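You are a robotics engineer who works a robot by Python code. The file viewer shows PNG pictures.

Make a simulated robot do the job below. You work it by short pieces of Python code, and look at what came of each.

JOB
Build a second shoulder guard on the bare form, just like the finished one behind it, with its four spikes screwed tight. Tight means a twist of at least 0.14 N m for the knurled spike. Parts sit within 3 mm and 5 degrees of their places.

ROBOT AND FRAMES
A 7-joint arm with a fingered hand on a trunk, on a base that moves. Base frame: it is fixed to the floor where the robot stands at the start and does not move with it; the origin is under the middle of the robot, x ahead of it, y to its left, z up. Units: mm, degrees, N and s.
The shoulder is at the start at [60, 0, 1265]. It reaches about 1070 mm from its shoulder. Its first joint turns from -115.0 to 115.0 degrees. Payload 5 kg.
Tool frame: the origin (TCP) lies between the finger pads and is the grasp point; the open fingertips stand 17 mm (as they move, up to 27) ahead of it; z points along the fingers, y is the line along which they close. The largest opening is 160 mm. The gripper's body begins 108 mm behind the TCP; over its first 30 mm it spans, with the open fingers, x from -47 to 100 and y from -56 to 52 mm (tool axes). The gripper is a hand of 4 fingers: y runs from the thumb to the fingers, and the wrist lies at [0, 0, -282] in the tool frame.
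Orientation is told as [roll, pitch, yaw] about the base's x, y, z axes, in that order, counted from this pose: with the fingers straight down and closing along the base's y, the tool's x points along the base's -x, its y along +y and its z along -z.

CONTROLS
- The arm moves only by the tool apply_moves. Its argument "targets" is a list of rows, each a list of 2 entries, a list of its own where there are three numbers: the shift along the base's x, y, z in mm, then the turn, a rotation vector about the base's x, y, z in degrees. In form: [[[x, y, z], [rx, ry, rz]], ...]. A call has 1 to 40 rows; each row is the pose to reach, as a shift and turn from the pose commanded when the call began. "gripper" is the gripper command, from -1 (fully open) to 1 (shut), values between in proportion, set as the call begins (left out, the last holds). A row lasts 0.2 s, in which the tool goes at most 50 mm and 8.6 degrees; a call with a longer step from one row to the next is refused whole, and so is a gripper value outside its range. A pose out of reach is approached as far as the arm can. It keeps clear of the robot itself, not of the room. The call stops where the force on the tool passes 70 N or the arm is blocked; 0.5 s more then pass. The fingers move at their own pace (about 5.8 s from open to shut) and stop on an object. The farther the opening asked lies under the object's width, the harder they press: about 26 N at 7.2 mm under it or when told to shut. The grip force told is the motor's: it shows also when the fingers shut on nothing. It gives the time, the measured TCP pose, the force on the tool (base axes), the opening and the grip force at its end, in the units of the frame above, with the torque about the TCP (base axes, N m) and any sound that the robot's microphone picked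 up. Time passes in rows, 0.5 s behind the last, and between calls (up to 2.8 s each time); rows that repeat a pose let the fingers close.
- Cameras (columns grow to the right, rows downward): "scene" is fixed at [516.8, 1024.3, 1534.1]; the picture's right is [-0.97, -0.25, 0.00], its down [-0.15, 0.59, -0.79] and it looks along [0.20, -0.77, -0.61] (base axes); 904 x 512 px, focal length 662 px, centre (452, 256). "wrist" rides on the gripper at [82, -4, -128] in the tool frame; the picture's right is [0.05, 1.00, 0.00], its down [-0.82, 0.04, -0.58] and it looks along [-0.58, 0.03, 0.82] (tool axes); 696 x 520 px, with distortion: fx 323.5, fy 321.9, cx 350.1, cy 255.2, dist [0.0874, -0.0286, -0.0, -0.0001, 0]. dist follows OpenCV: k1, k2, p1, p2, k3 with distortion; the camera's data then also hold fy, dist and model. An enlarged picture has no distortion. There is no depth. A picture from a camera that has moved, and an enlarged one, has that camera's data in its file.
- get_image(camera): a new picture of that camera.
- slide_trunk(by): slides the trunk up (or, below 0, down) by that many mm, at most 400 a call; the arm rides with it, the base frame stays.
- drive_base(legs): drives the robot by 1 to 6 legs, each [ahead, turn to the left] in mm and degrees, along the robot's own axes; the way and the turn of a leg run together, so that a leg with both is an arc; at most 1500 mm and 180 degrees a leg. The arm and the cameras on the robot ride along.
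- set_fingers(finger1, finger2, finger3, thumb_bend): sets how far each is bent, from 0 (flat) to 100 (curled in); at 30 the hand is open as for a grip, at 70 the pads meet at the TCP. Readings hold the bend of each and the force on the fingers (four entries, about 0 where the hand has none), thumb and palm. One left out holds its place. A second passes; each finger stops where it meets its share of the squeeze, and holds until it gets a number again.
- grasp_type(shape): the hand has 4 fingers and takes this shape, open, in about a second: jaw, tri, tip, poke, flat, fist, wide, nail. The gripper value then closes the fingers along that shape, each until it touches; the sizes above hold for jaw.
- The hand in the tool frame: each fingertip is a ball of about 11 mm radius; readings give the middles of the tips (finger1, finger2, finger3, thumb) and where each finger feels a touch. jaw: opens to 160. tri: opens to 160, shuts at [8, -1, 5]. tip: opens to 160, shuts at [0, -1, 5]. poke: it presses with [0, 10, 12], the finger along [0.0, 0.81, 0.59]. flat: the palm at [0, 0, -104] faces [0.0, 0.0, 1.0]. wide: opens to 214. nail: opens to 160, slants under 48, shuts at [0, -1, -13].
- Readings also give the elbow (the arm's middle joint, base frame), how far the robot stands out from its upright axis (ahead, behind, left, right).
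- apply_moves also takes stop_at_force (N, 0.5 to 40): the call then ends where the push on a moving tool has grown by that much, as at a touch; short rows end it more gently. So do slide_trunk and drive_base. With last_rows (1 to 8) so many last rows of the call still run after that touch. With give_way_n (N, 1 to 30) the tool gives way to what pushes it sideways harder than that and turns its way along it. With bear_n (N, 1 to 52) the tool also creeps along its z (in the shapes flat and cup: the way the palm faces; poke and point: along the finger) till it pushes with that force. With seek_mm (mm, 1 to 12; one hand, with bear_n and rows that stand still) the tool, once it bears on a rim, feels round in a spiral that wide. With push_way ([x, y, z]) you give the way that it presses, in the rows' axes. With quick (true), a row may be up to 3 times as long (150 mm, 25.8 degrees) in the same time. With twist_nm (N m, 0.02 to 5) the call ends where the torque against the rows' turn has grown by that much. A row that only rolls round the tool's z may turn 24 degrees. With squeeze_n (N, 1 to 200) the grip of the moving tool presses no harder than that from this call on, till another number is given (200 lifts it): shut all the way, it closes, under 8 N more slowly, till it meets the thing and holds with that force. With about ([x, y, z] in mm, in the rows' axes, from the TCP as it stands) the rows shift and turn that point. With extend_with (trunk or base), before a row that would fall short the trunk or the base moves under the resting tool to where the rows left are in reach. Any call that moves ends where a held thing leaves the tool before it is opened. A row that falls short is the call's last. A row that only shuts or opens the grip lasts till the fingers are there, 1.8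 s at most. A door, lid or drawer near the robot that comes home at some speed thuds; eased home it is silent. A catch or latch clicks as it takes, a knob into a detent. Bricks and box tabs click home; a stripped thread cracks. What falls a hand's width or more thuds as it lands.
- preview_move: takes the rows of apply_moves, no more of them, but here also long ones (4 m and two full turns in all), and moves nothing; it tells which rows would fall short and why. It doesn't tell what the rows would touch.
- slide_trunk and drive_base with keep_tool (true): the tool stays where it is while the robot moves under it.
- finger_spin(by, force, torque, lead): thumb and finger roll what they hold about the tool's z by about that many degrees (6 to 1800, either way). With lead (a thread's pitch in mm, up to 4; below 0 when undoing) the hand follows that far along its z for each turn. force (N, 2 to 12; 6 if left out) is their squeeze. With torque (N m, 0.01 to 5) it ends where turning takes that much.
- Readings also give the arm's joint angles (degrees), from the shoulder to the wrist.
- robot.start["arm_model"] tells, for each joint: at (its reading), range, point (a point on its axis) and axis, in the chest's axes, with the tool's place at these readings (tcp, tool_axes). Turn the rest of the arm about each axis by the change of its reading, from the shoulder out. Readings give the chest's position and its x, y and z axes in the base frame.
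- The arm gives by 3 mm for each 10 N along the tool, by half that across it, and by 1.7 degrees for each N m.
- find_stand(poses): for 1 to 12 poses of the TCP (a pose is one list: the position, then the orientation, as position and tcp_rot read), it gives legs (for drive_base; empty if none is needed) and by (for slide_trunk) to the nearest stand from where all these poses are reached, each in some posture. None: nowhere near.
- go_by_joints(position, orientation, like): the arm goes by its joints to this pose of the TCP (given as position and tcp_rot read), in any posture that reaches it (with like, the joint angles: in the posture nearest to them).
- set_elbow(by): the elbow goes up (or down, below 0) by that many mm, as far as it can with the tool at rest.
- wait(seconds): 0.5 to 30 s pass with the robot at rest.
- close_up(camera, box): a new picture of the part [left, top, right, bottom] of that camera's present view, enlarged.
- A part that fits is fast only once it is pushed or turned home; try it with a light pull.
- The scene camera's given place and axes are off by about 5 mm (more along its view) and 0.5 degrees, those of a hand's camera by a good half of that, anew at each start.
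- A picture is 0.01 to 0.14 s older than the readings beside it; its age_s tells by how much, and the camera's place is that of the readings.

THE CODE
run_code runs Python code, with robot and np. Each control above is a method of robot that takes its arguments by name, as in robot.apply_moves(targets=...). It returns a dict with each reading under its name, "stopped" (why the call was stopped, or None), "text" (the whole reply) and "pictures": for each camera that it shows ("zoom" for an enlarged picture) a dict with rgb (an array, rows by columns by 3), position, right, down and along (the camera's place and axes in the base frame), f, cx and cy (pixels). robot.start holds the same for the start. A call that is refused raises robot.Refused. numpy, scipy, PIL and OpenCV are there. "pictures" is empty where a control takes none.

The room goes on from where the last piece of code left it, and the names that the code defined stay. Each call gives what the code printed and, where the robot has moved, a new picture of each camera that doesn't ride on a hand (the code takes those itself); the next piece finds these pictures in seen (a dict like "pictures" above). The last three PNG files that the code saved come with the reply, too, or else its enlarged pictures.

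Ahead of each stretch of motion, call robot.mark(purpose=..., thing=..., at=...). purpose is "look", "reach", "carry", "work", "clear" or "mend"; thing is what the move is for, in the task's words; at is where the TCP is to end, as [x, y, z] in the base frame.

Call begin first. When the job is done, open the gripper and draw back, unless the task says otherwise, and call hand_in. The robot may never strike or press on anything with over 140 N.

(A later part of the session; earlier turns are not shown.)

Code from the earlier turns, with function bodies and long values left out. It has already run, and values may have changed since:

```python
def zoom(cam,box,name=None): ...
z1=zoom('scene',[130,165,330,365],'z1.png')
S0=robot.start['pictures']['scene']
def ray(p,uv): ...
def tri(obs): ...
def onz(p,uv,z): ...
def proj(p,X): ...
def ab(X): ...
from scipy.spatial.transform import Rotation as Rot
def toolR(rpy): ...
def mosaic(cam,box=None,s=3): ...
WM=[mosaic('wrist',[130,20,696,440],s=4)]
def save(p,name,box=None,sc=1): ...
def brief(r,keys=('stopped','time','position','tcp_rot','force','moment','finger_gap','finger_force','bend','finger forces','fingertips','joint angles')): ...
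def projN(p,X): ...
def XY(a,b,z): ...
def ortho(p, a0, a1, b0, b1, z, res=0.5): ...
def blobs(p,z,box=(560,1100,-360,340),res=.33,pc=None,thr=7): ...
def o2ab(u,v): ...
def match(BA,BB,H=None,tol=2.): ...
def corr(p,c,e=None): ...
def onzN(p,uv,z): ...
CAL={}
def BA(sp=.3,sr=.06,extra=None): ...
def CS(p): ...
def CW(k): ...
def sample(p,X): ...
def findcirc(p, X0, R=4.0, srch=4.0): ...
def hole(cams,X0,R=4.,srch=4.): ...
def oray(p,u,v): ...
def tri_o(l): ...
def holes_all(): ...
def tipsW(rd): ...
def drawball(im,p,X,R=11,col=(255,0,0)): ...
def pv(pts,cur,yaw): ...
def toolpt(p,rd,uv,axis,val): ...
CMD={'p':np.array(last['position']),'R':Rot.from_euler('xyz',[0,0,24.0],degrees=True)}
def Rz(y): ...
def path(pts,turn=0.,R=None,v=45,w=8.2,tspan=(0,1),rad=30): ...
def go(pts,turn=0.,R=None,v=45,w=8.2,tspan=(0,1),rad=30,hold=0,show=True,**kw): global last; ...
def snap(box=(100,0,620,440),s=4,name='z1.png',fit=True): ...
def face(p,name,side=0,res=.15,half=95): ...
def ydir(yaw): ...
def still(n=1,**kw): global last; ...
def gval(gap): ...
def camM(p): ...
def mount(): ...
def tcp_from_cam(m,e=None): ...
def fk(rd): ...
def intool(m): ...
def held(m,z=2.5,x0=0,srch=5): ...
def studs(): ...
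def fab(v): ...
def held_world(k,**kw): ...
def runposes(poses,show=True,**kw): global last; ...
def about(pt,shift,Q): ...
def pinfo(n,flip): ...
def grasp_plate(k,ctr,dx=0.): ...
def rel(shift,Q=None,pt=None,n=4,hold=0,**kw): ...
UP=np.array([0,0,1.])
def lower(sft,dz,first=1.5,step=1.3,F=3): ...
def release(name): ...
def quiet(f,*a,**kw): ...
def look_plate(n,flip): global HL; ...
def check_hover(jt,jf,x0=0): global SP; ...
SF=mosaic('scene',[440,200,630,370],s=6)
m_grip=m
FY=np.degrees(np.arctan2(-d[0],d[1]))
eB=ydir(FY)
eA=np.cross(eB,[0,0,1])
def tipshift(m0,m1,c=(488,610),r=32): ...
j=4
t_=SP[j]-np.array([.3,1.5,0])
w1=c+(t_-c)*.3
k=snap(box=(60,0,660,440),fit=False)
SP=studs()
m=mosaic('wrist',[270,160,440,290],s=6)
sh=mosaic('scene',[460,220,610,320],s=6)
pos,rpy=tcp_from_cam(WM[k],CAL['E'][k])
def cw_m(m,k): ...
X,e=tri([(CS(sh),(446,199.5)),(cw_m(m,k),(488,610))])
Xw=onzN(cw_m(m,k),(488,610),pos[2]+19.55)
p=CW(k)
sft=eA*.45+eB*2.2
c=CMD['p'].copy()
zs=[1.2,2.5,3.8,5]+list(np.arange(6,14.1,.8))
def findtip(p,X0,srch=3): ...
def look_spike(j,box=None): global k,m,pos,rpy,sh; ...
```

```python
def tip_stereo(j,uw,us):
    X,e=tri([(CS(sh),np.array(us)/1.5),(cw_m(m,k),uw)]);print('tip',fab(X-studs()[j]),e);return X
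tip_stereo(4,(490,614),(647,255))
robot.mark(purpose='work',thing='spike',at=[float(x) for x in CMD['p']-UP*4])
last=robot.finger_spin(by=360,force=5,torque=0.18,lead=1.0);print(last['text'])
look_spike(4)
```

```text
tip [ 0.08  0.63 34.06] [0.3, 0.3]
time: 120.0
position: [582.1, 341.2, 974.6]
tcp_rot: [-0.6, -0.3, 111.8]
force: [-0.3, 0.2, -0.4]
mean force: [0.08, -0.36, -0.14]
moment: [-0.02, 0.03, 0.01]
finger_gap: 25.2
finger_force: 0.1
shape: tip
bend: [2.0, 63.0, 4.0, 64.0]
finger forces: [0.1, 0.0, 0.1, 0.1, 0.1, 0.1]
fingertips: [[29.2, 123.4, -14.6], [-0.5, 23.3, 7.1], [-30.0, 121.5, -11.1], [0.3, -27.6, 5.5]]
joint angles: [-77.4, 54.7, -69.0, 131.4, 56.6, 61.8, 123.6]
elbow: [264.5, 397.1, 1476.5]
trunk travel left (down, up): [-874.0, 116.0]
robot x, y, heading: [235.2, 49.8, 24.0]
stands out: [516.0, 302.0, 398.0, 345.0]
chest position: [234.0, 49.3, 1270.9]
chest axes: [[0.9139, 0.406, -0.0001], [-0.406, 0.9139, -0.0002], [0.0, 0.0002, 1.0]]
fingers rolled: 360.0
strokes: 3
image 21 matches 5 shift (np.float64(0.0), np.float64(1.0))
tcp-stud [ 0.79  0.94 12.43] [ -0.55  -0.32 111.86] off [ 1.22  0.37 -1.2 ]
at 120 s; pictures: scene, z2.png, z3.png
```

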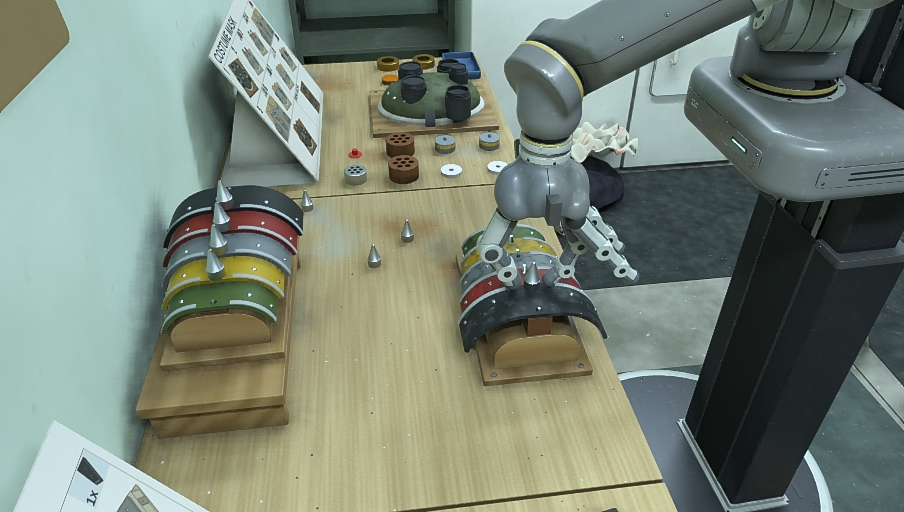

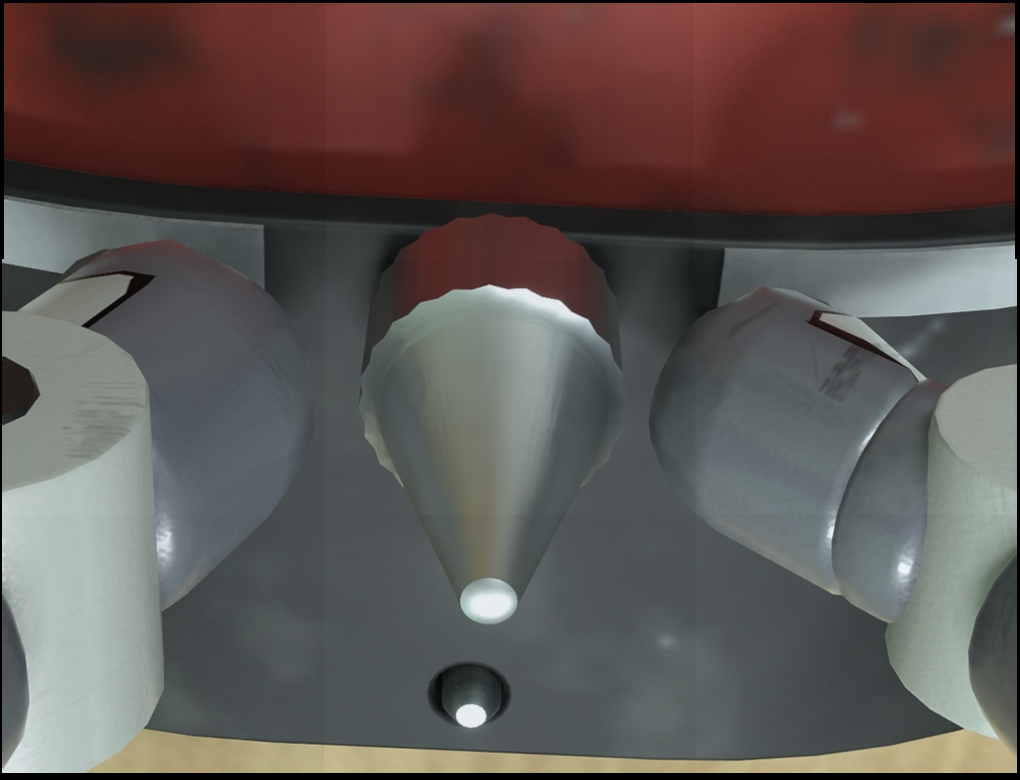

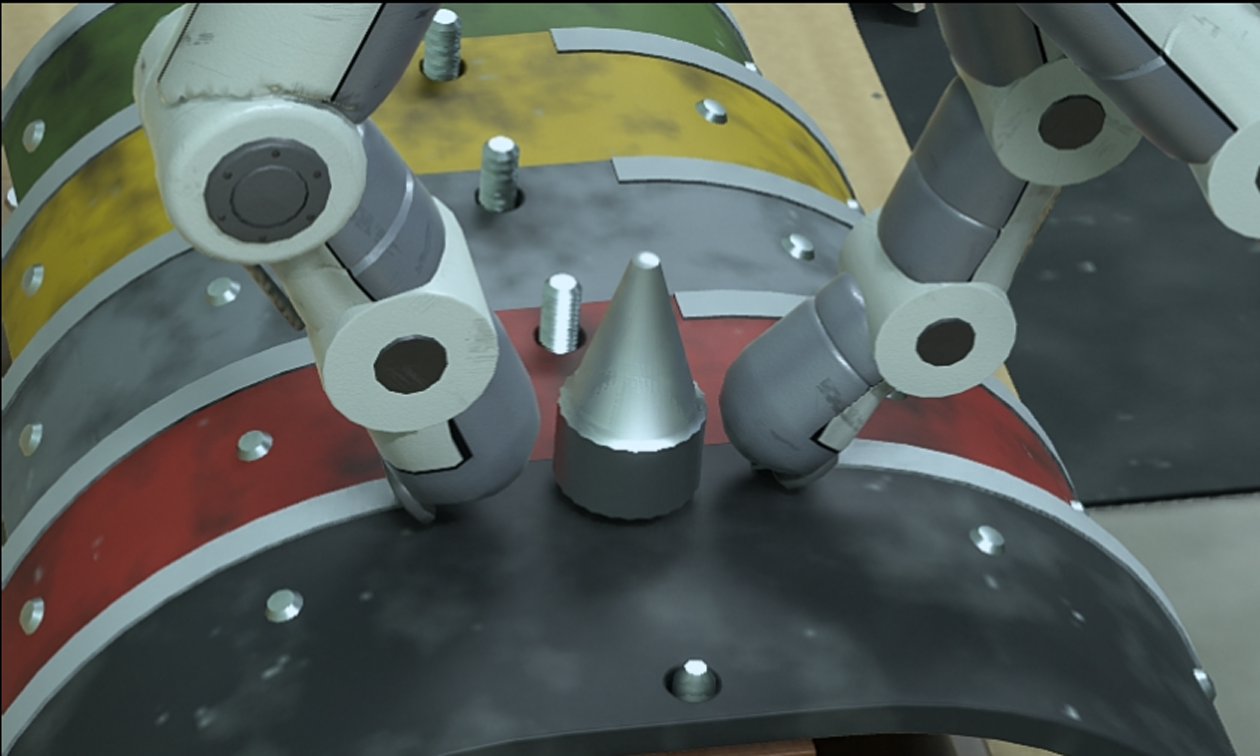

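```python
X=tip_stereo(4,(489,601),(646,260))
SP=studs()
hx,e=hole([CS(SF),CW(19)],SP[5]-UP*4.4,srch=1.5);print('black top rel s4',hx[2]-SP[4][2],e,'gap',X[2]-40.2-hx[2])
last=robot.finger_spin(by=1700,force=5,torque=0.08,lead=0.5);print(last['text'])
look_spike(4)
```

```text
tip [-0.01  0.38 32.69] [0.1, 0.1]
black top rel s4 -9.88704659375469 [0.0, 0.0] gap 2.3810760498150785
time: 182.8
position: [579.9, 339.3, 972.2]
tcp_rot: [-1.3, -0.3, 51.2]
force: [0.2, 0.3, 0.2]
mean force: [-0.28, 0.41, 0.5]
moment: [0.03, 0.0, 0.02]
finger_gap: 24.7
finger_force: 0.0
shape: tip
bend: [8.0, 64.0, 10.0, 64.0]
finger forces: [0.0, 0.1, 0.1, 0.0, 0.0, 0.0]
fingertips: [[30.0, 117.8, -8.0], [0.1, 22.4, 6.0], [-29.9, 115.8, -8.0], [-0.2, -23.8, 4.2]]
joint angles: [-84.4, 75.8, -80.9, 131.6, 60.0, 86.2, 172.3]
elbow: [207.7, 443.8, 1357.3]
trunk travel left (down, up): [-875.0, 115.0]
robot x, y, heading: [235.2, 49.8, 23.9]
stands out: [492.0, 302.0, 456.0, 345.0]
chest position: [234.9, 50.4, 1270.2]
chest axes: [[0.9139, 0.4059, -0.0001], [-0.4059, 0.9139, -0.0003], [-0.0001, 0.0003, 1.0]]
fingers rolled: 1140.0
strokes: 7
image 22 matches 8 shift (np.float64(0.0), np.float64(0.0))
tcp-stud [-1.4   0.43 10.89] [-1.31 -0.33 51.23] off [-0.63 -0.93 -2.78]
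at 183 s; pictures: scene, z2.png, z3.png
```

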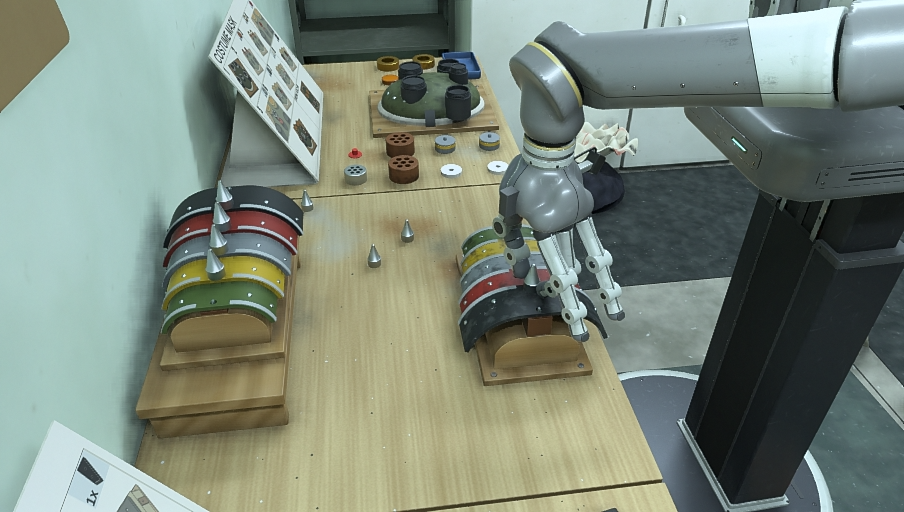

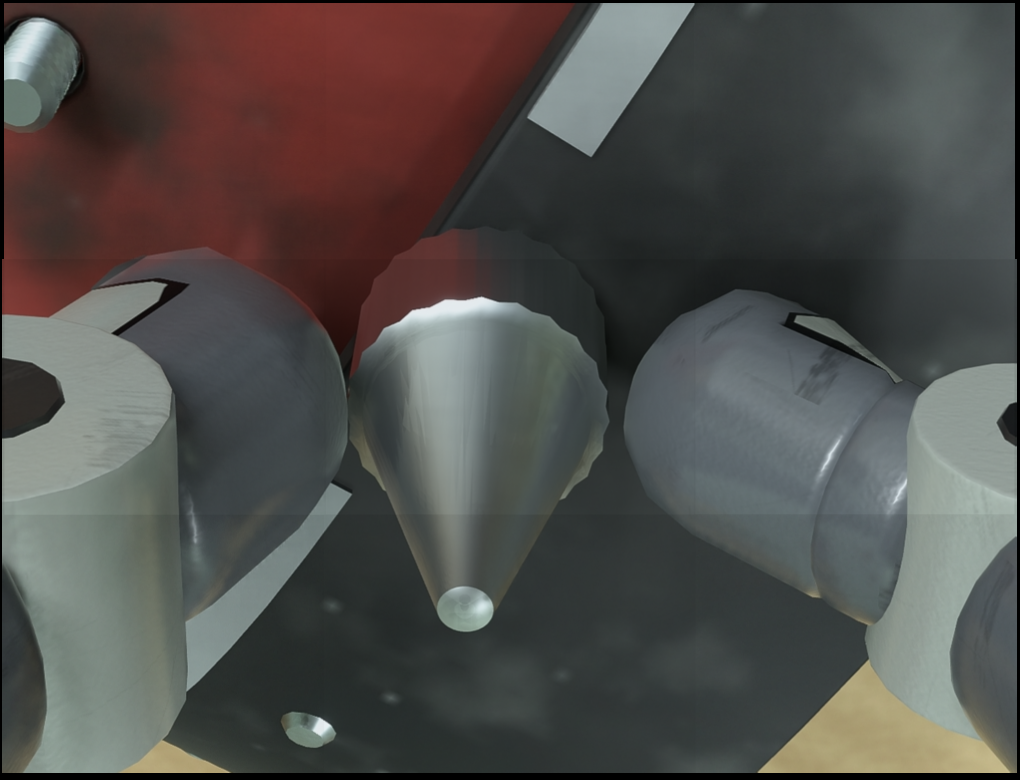

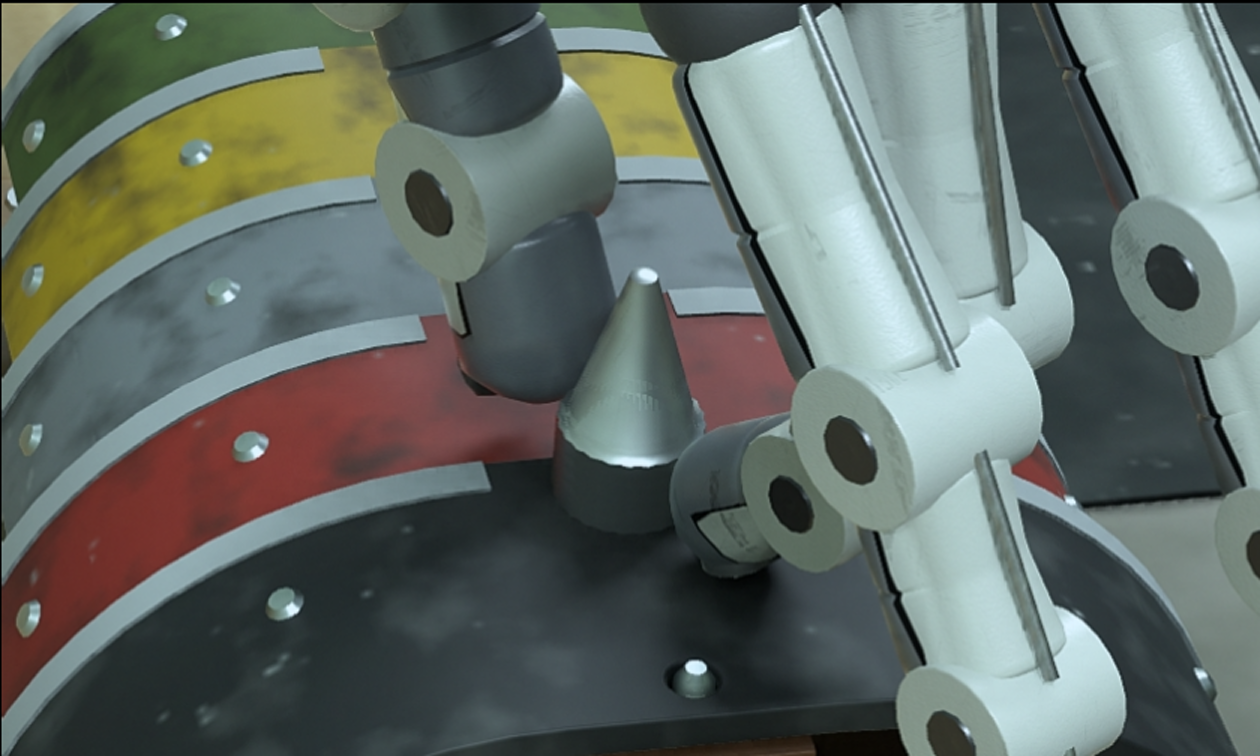

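```python
print(last['stopped'],[ (k_,v) for k_,v in last.items() if k_ not in robot.start])
X=tip_stereo(4,(465,609),(645,275))
print('gap',X[2]-40.2-hx[2])
# the finished guard: spike tip above its plate
p1=CS(z1);pw_=CW(1)
a_=tri([(p1,(399,217)),(pw_,(450+507,950+563))]);b_=tri([(p1,(409,351)),(pw_,(450+634,950+464))]);print(ab(a_[0]),a_[1],ab(b_[0]),b_[1],a_[0][2]-b_[0][2])
h0,e=hole([CS(SF),CW(19)],SP[0]-UP*4,srch=1.5);print('green top',h0[2],e,'tip4 - green top - 3 steps',X[2]-h0[2]-(SP[4][2]-SP[1][2]))
```

```text
None [('mean force', [-0.28, 0.41, 0.5]), ('fingers rolled', 1140.0), ('strokes', 7)]
tip [-0.13  0.34 29.96] [0.1, 0.1]
gap -0.39057906041546175
[1070.62   74.63 1042.94] [0.4, 0.4] [1070.    118.38  996.66] [0.0, 0.0] 46.28591220699718
green top 926.5683221140072 [0.0, 0.0] tip4 - green top - 3 steps 46.29527039643801
at 183 s; pictures: none, as the robot has not moved
```

```python
CMD['p']=CMD['p']-UP*2.6;CMD['R']=Rz(52)
def roll(deg,shift=(0,0,0),step=23.,pre=0,hold=0,show=True,Q=None,**kw):
    """turn about the vertical by deg (positive = anticlockwise from above)"""
    global last
    n=int(np.ceil(abs(deg)/step));rows=[[[0,0,0],[0,0,0]]]*pre
    rows=rows+[[[float(s*i/n) for s in shift],[0,0,float(deg*i/n)]] for i in range(1,n+1)];rows+=[rows[-1]]*hold
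    last=robot.apply_moves(targets=rows,**kw)
    if last['stopped']: CMD['R']=Rz(last['tcp_rot'][2])
    else: CMD['p']=CMD['p']+np.array(shift);CMD['R']=Rz(deg)*CMD['R']
    if show: brief(last)
    return last
print(robot.preview_move(targets=[[[0,0,0],[0,0,a]] for a in (70,140,210,280)])['text'])
r=roll(280,pre=1,gripper=gval(29))
look_spike(4)
```

```text
every row is in reach
fingertips at the last pose, as now bent (base frame): [[611.0, 456.0, 978.0], [591.0, 359.0, 966.0], [663.0, 427.0, 978.0], [569.0, 318.0, 969.0]]
stopped None; time 186.3; position [581.0, 340.6, 972.6]; tcp_rot [-1.3, -0.4, -28.5]; force [-0.7, -0.1, 0.8]; moment [-0.01, -0.01, 0.0]; finger_gap 32.2; finger_force 0.0; bend [2.0, 62.0, 2.0, 62.0]; finger forces [0.0, 0.1, 0.0, 0.0, 0.0, 0.0]; fingertips [[29.8, 123.8, -15.4], [0.2, 26.6, 5.9], [-30.0, 124.2, -15.2], [0.4, -27.7, 4.6]]; joint angles [-48.2, 30.6, -32.2, 130.1, 24.3, 32.9, -56.1]; {"joints allow a turn about the tool's z of": [290.0, -190.0]}
image 23 matches 9 shift (np.float64(1.0), np.float64(0.0))
tcp-stud [-0.72  0.78 10.98] [ -1.32  -0.47 -28.4 ] off [-0.17 -0.38  0.12]
at 186 s; pictures: scene, z2.png, z3.png
```

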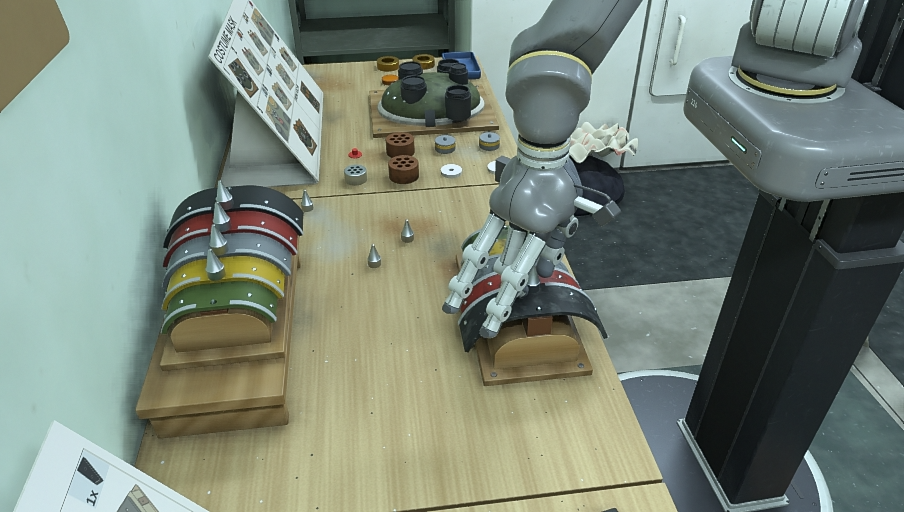

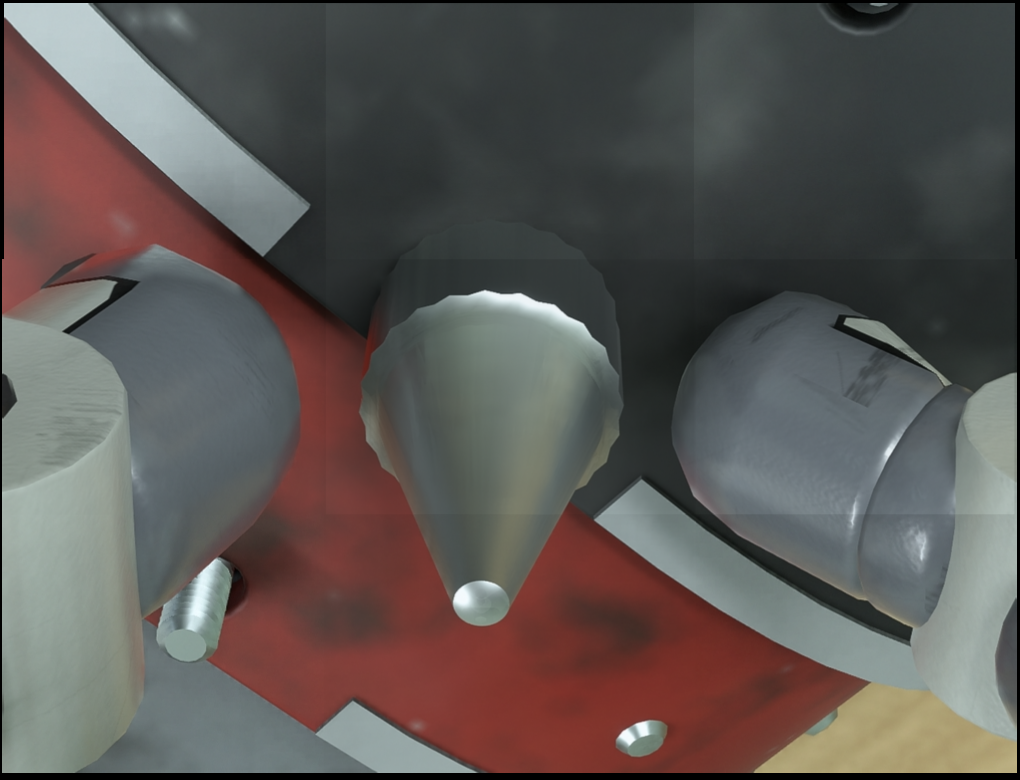

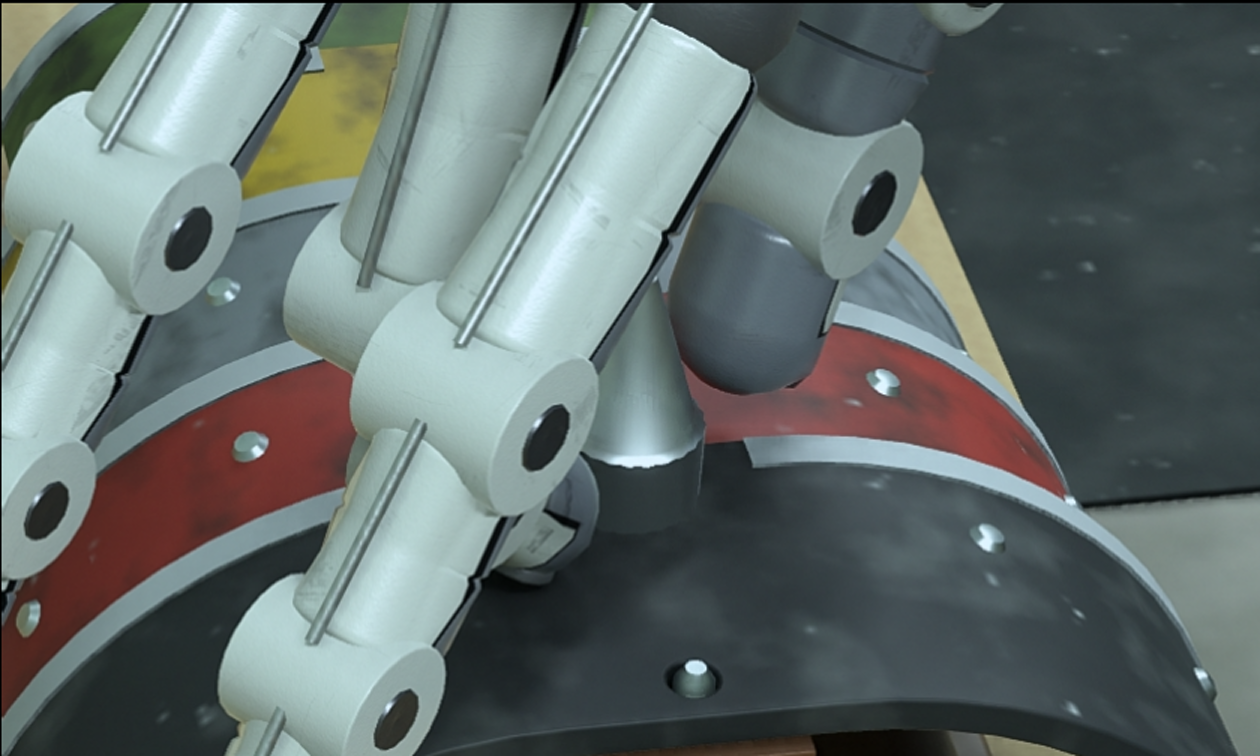

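```python
CMD['R']=Rot.from_euler('xyz',rpy,degrees=True)
r=runposes([(CMD['p']+eA*.3-eB*.2,Rz(rpy[2]))]*6,gripper=gval(8),squeeze_n=13)
r=roll(-75,step=3,twist_nm=0.19)
print(r['text'])
look_spike(4)
```

```text
6 rows; aim [582.27 340.26 972.47]
stopped None; time 188.0; position [582.1, 339.6, 973.4]; tcp_rot [0.1, 0.2, -28.7]; force [0.0, 1.5, 1.3]; moment [0.05, -0.02, 0.0]; finger_gap 18.8; finger_force 5.1; bend [15.0, 66.0, 15.0, 65.0]; finger forces [0.0, 6.0, 0.0, 0.0, 4.3, 0.0]; fingertips [[29.6, 107.0, -1.5], [-0.4, 18.9, 6.7], [-30.2, 109.9, -2.6], [0.0, -19.5, 1.9]]; joint angles [-46.3, 29.6, -30.9, 131.1, 26.4, 31.4, -57.9]; {'mean force': [0.13, 0.09, 0.58], 'touch': [None, [1.0, 10.4, 8.4], None, [-1.3, -11.3, 8.4]], "joints allow a turn about the tool's z of": [300.0, -190.0]}
stopped None; time 195.5; position [582.6, 339.2, 973.4]; tcp_rot [0.2, 0.3, -103.7]; force [-0.7, 1.3, 5.5]; moment [0.02, -0.01, 0.01]; finger_gap 17.5; finger_force 8.4; bend [14.0, 67.0, 15.0, 66.0]; finger forces [0.0, 5.8, 0.0, 0.0, 6.4, 0.0]; fingertips [[30.5, 109.8, -3.6], [-0.2, 17.2, 5.3], [-29.7, 110.1, -4.1], [-0.4, -20.4, 3.9]]; joint angles [-63.2, 37.5, -50.3, 131.3, 44.0, 40.7, -2.1]; {'touch': [None, [-0.6, 9.3, 7.6], None, [-1.6, -11.0, 7.2]], "joints allow a turn about the tool's z of": [220.0, -260.0]}
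time: 195.5
position: [582.6, 339.2, 973.4]
tcp_rot: [0.2, 0.3, -103.7]
force: [-0.7, 1.3, 5.5]
moment: [0.02, -0.01, 0.01]
finger_gap: 17.5
finger_force: 8.4
shape: tip
bend: [14.0, 67.0, 15.0, 66.0]
finger forces: [0.0, 5.8, 0.0, 0.0, 6.4, 0.0]
fingertips: [[30.5, 109.8, -3.6], [-0.2, 17.2, 5.3], [-29.7, 110.1, -4.1], [-0.4, -20.4, 3.9]]
touch: [-, [-0.6, 9.3, 7.6], -, [-1.6, -11.0, 7.2]]
joint angles: [-63.2, 37.5, -50.3, 131.3, 44.0, 40.7, -2.1]
elbow: [328.2, 329.8, 1555.3]
joints allow a turn about the tool's z of: [220.0, -260.0]
trunk travel left (down, up): [-875.0, 115.0]
robot x, y, heading: [235.1, 49.8, 24.0]
stands out: [559.0, 302.0, 345.0, 345.0]
chest position: [234.8, 50.1, 1270.0]
chest axes: [[0.9139, 0.406, 0.0001], [-0.406, 0.9139, -0.0001], [-0.0001, 0.0, 1.0]]
image 24 matches 11 shift (np.float64(0.0), np.float64(-1.0))
tcp-stud [-0.05  0.06 11.89] [   0.21    0.23 -103.7 ] off [ 0.37 -0.71  0.88]
at 195 s; pictures: scene, z2.png, z3.png
```

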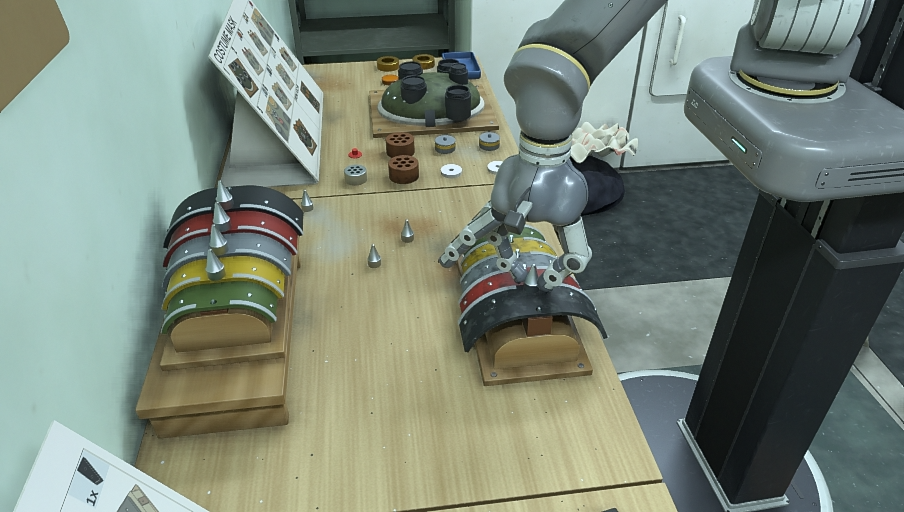

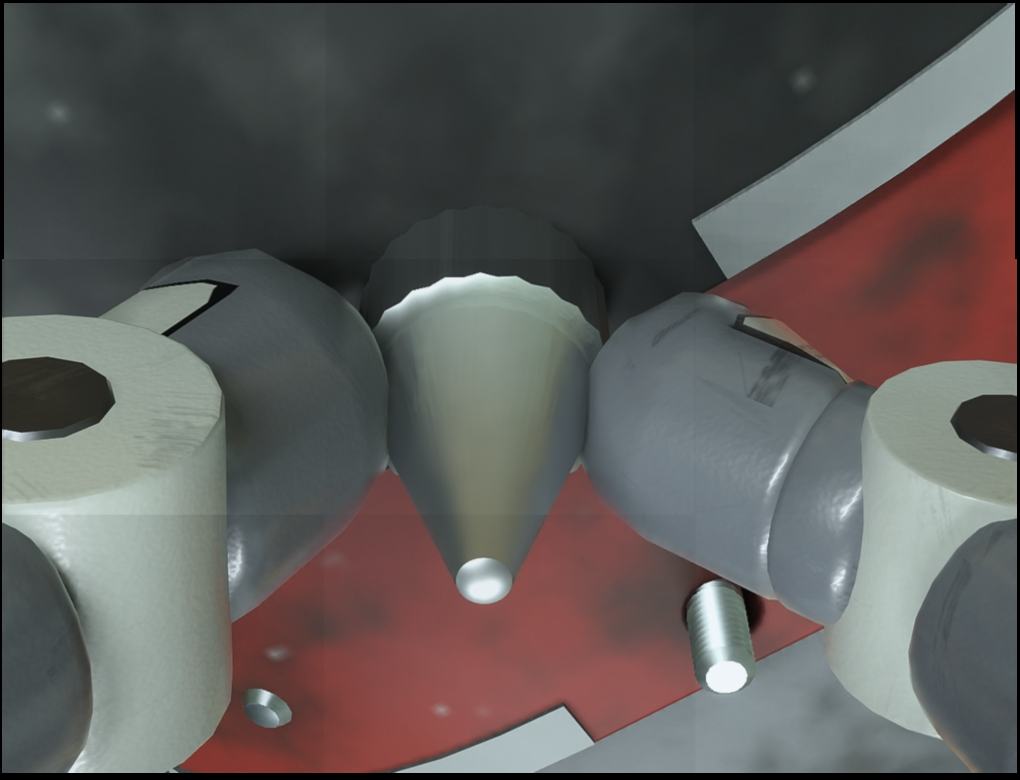

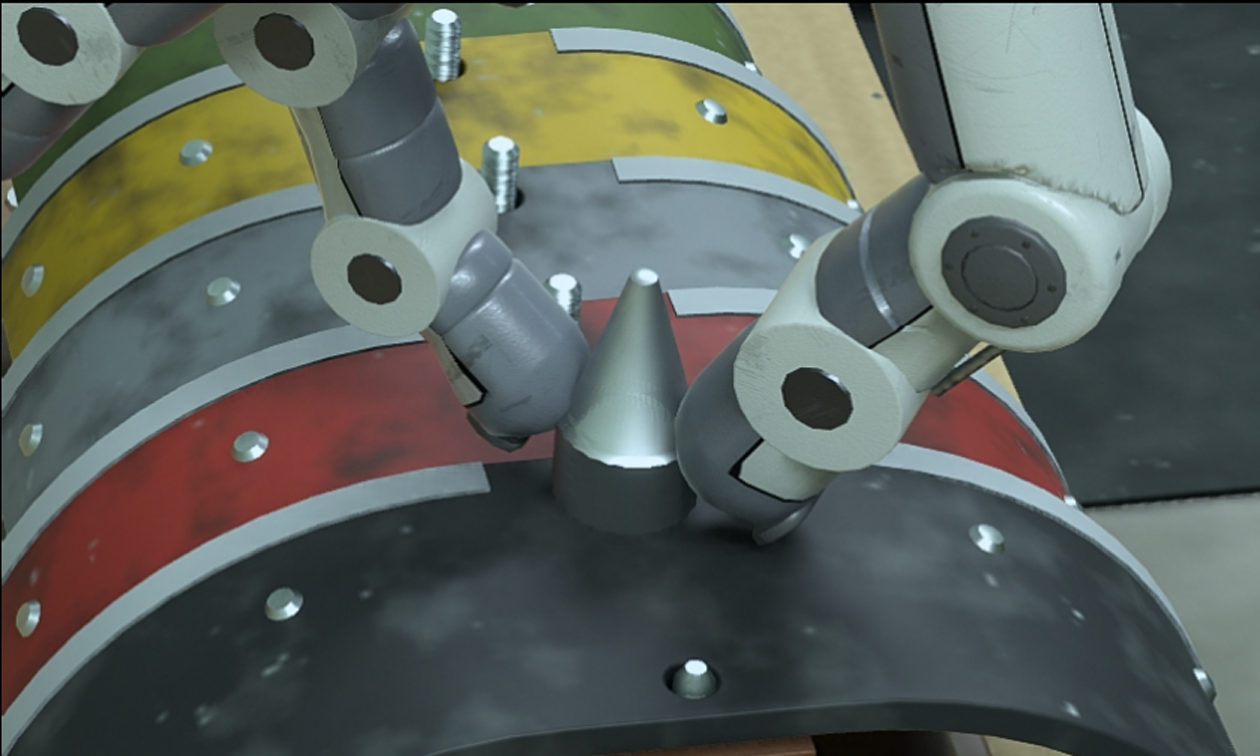

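```python
r=roll(86,pre=3,gripper=gval(27),shift=(0,0,-.5))
look_spike(4)
```

```text
stopped None; time 198.9; position [581.7, 339.4, 972.1]; tcp_rot [0.3, 0.0, -17.2]; force [0.2, -1.2, -1.1]; moment [-0.04, -0.02, -0.02]; finger_gap 28.3; finger_force 0.0; bend [1.0, 63.0, 3.0, 63.0]; finger forces [0.1, 0.0, 0.0, 0.0, 0.0, 0.0]; fingertips [[29.8, 125.7, -15.4], [0.5, 24.7, 7.5], [-30.2, 122.3, -13.7], [0.3, -26.9, 3.6]]; joint angles [-43.3, 28.9, -27.5, 131.3, 23.9, 29.7, -66.4]; {"joints allow a turn about the tool's z of": [310.0, -180.0]}
image 25 matches 7 shift (np.float64(0.0), np.float64(-1.0))
tcp-stud [-1.04  0.39 10.3 ] [  0.32   0.02 -17.28] off [-0.68 -0.73 -0.07]
at 199 s; pictures: scene, z2.png, z3.png
```

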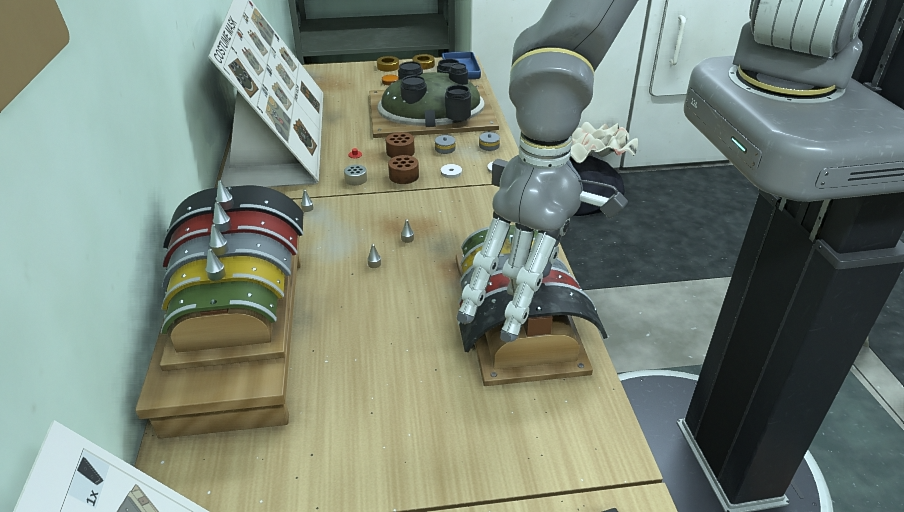

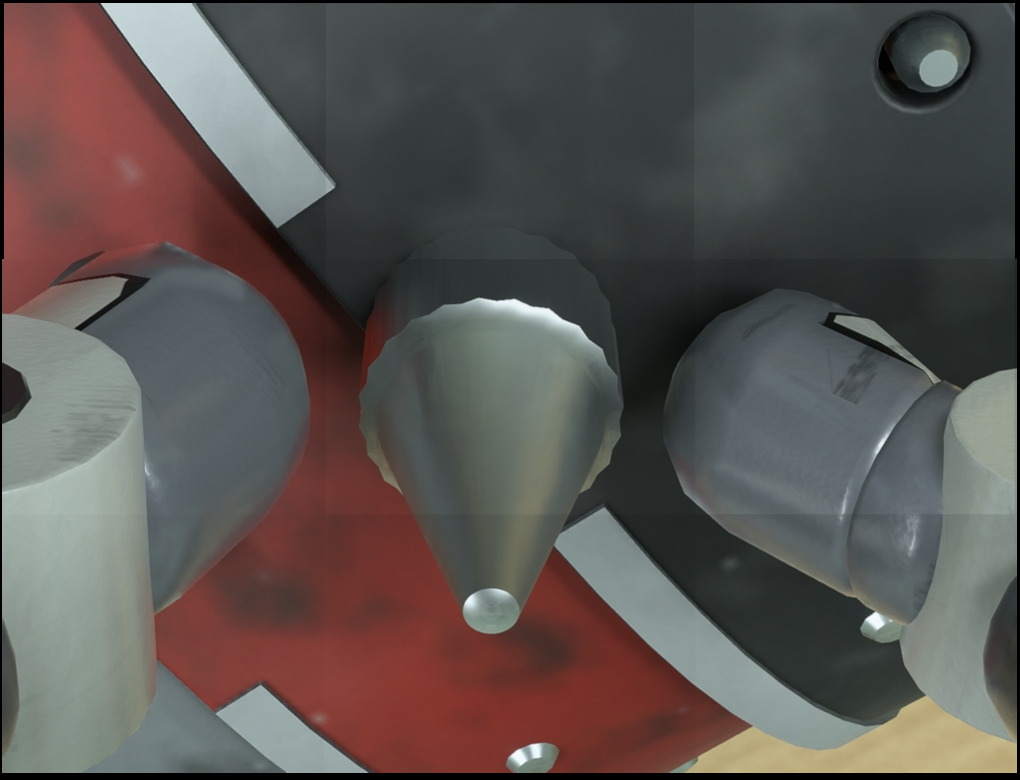

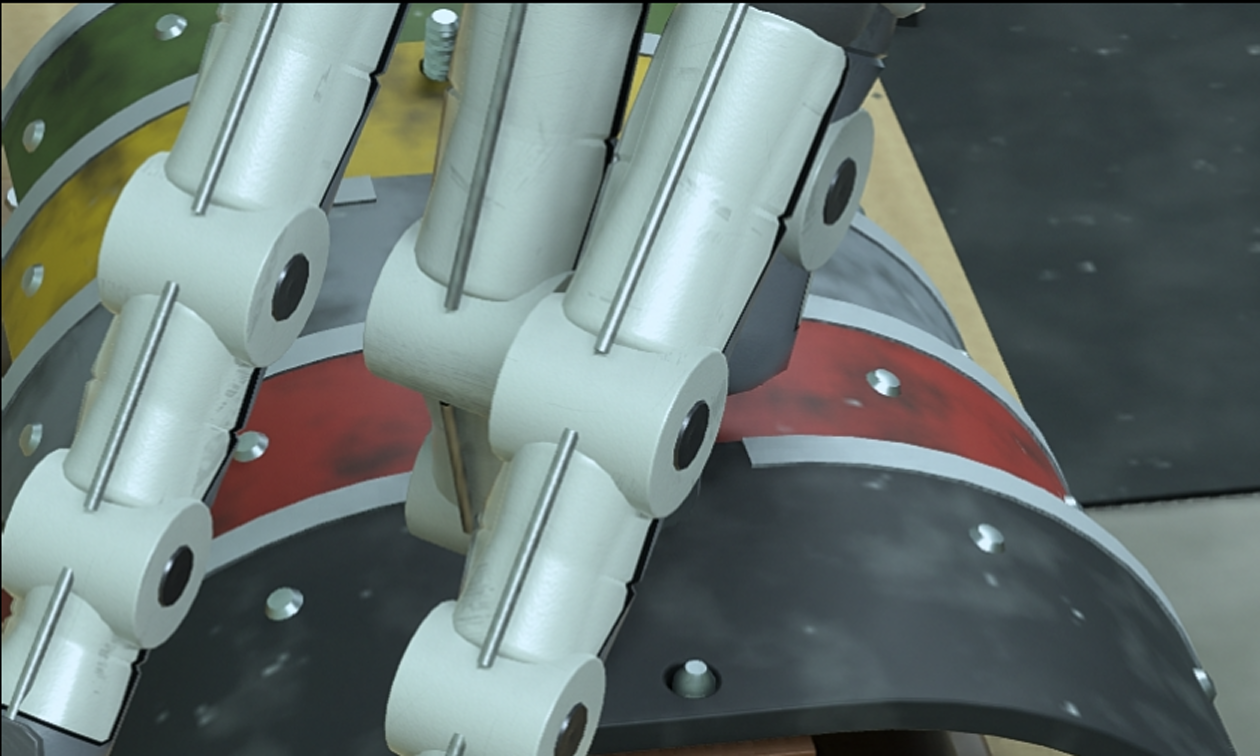

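```python
r=still(5,gripper=1,squeeze_n=14)
m=mosaic('wrist',[270,160,440,290],s=6);save(m,'z2.png')
```

```text
stopped None; time 201.2; position [581.8, 339.5, 971.9]; tcp_rot [0.3, 0.0, -17.7]; force [-0.3, 1.9, 0.7]; moment [-0.03, 0.04, 0.01]; finger_gap 15.0; finger_force 14.0; bend [27.0, 66.0, 24.0, 66.0]; finger forces [0.0, 13.1, 0.1, 0.0, 11.4, 0.0]; fingertips [[29.0, 95.1, 4.3], [0.2, 17.9, 6.4], [-29.5, 97.8, 2.3], [-0.3, -20.2, 3.6]]; joint angles [-43.4, 29.0, -27.7, 131.3, 24.1, 29.8, -66.1]; {'mean force': [0.27, 0.72, 0.11], 'touch': [None, [0.2, 9.8, 6.8], None, [0.1, -9.8, 6.7]], "joints allow a turn about the tool's z of": [310.0, -180.0]}
at 201 s; pictures: scene, z2.png
```

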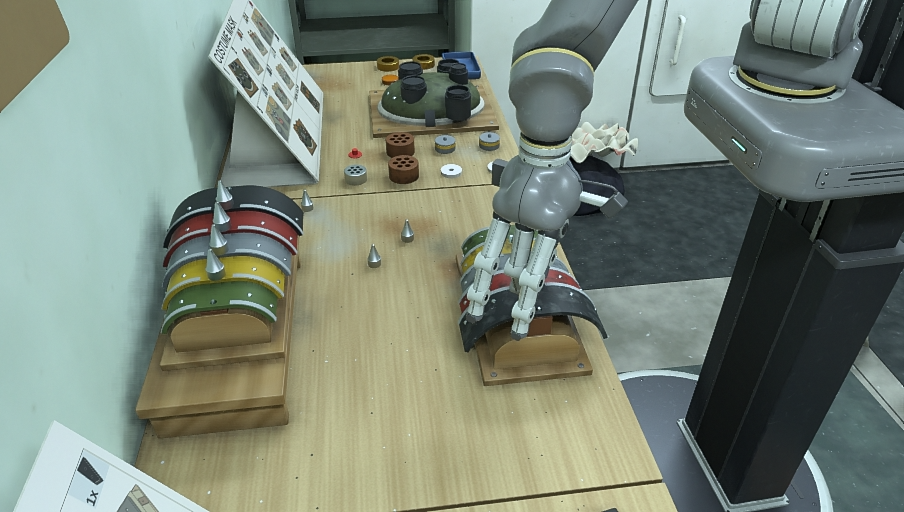

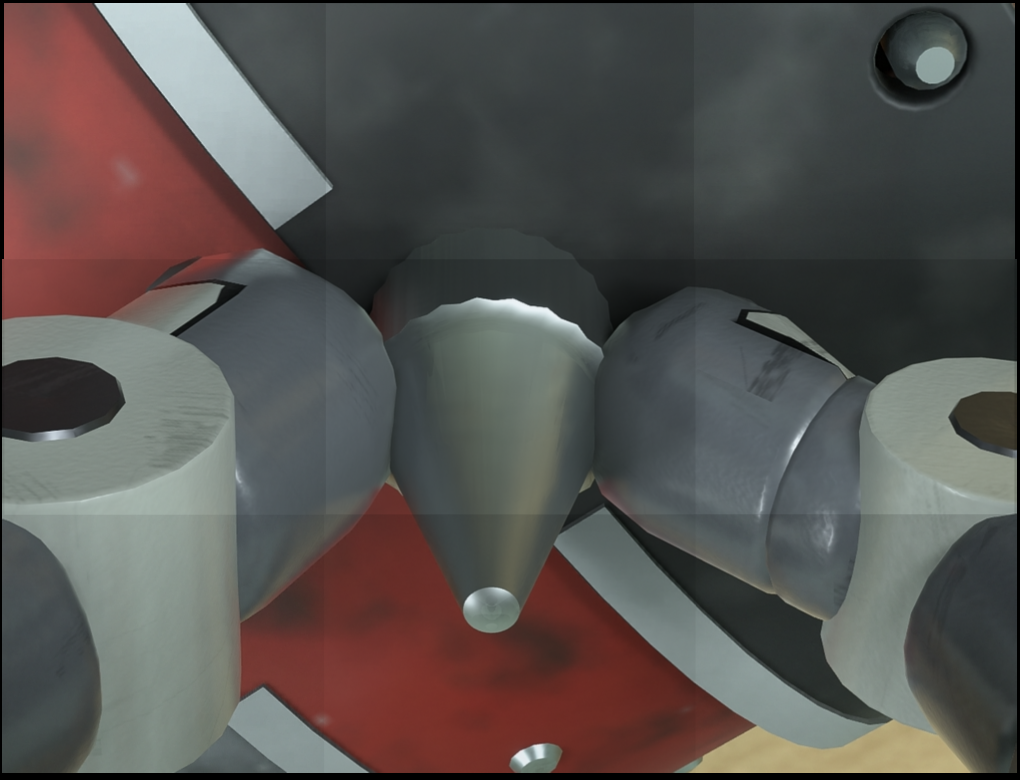

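```python
m_a=m
r=roll(-36,step=3,twist_nm=0.18);print(r['text'])
m=mosaic('wrist',[270,160,440,290],s=6);save(m,'z2.png')
```

```text
stopped stopped in row 5: the torque grew by the amount asked; the commanded pose is now the measured one; time 203.1; position [581.8, 339.6, 972.1]; tcp_rot [0.1, 0.2, -30.8]; force [0.4, -0.2, 0.2]; moment [0.01, 0.0, 0.18]; finger_gap 15.0; finger_force 14.1; bend [27.0, 66.0, 26.0, 66.0]; finger forces [0.0, 13.7, 0.0, 0.0, 13.1, 0.1]; fingertips [[29.6, 94.8, 4.3], [0.2, 17.9, 6.4], [-29.7, 94.3, 5.3], [-0.3, -20.2, 3.6]]; joint angles [-46.3, 29.8, -30.8, 131.1, 26.6, 31.2, -55.8]; {'touch': [None, [-1.6, 10.7, 5.5], None, [1.2, -9.9, 6.1]], "joints allow a turn about the tool's z of": [290.0, -190.0], 'stopped in row 5': 'the torque grew by the amount asked; the commanded pose is now the measured one'}
time: 203.1
position: [581.8, 339.6, 972.1]
tcp_rot: [0.1, 0.2, -30.8]
force: [0.4, -0.2, 0.2]
moment: [0.01, 0.0, 0.18]
finger_gap: 15.0
finger_force: 14.1
shape: tip
bend: [27.0, 66.0, 26.0, 66.0]
finger forces: [0.0, 13.7, 0.0, 0.0, 13.1, 0.1]
fingertips: [[29.6, 94.8, 4.3], [0.2, 17.9, 6.4], [-29.7, 94.3, 5.3], [-0.3, -20.2, 3.6]]
touch: [-, [-1.6, 10.7, 5.5], -, [1.2, -9.9, 6.1]]
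joint angles: [-46.3, 29.8, -30.8, 131.1, 26.6, 31.2, -55.8]
elbow: [381.4, 274.7, 1585.3]
joints allow a turn about the tool's z of: [290.0, -190.0]
trunk travel left (down, up): [-875.0, 115.0]
robot x, y, heading: [235.2, 49.8, 23.9]
stands out: [546.0, 302.0, 345.0, 345.0]
chest position: [235.0, 50.3, 1270.1]
chest axes: [[0.9139, 0.4059, -0.0001], [-0.4059, 0.9139, -0.0002], [0.0, 0.0002, 1.0]]
stopped in row 5: the torque grew by the amount asked; the commanded pose is now the measured one
at 203 s; pictures: scene, z2.png
```

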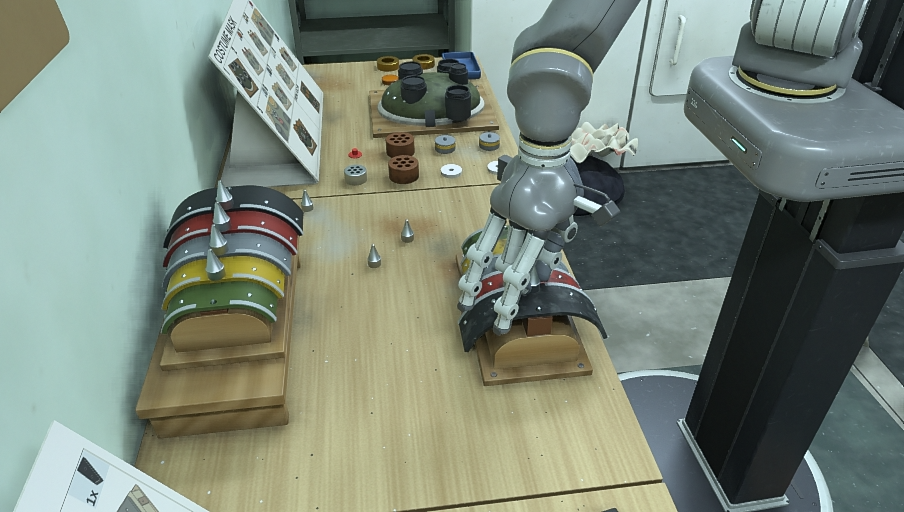

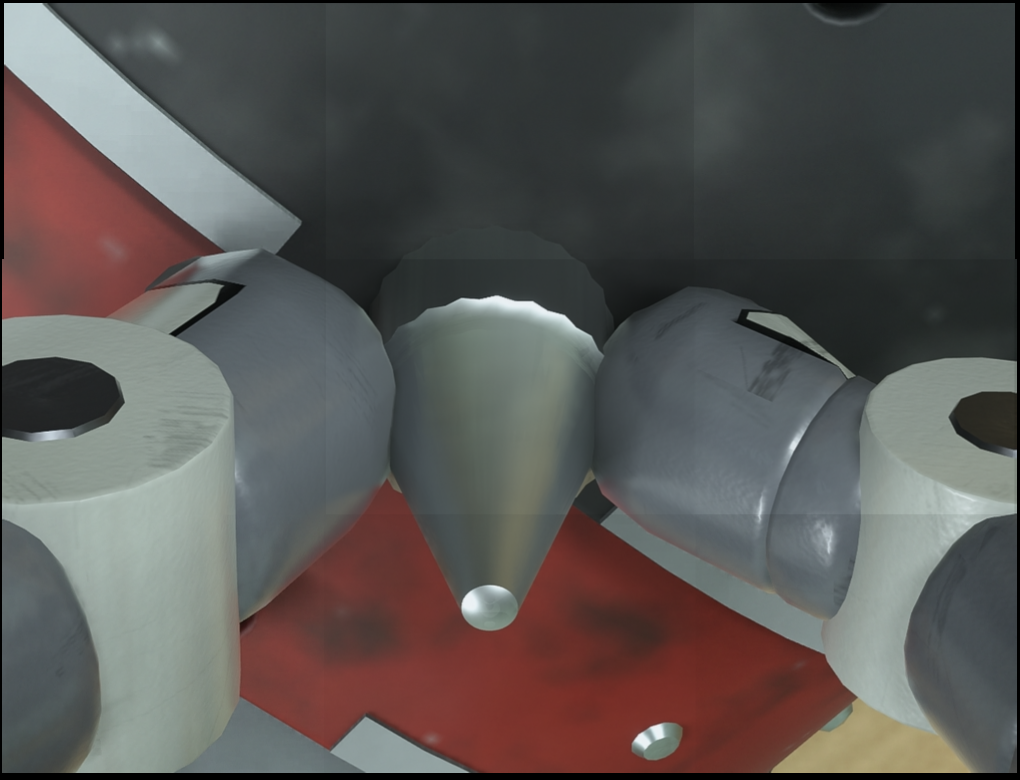

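```python
r=roll(-3,step=1.5)
m=mosaic('wrist',[270,160,440,290],s=6);save(m,'z2.png')
```

```text
stopped None; time 203.8; position [581.9, 339.5, 972.1]; tcp_rot [-0.1, 0.1, -33.8]; force [-0.6, 2.9, 0.5]; moment [0.02, 0.0, 0.21]; finger_gap 15.0; finger_force 14.5; bend [27.0, 66.0, 26.0, 66.0]; finger forces [0.1, 15.2, 0.1, 0.1, 12.9, 0.0]; fingertips [[29.6, 94.8, 4.3], [0.2, 17.9, 6.4], [-29.7, 94.3, 5.3], [-0.3, -20.2, 3.6]]; joint angles [-46.9, 30.0, -31.5, 131.0, 27.2, 31.5, -53.5]; {'touch': [None, [-1.7, 10.9, 6.5], None, [0.3, -9.6, 6.1]], "joints allow a turn about the tool's z of": [290.0, -200.0]}
at 204 s; pictures: scene, z2.png
```

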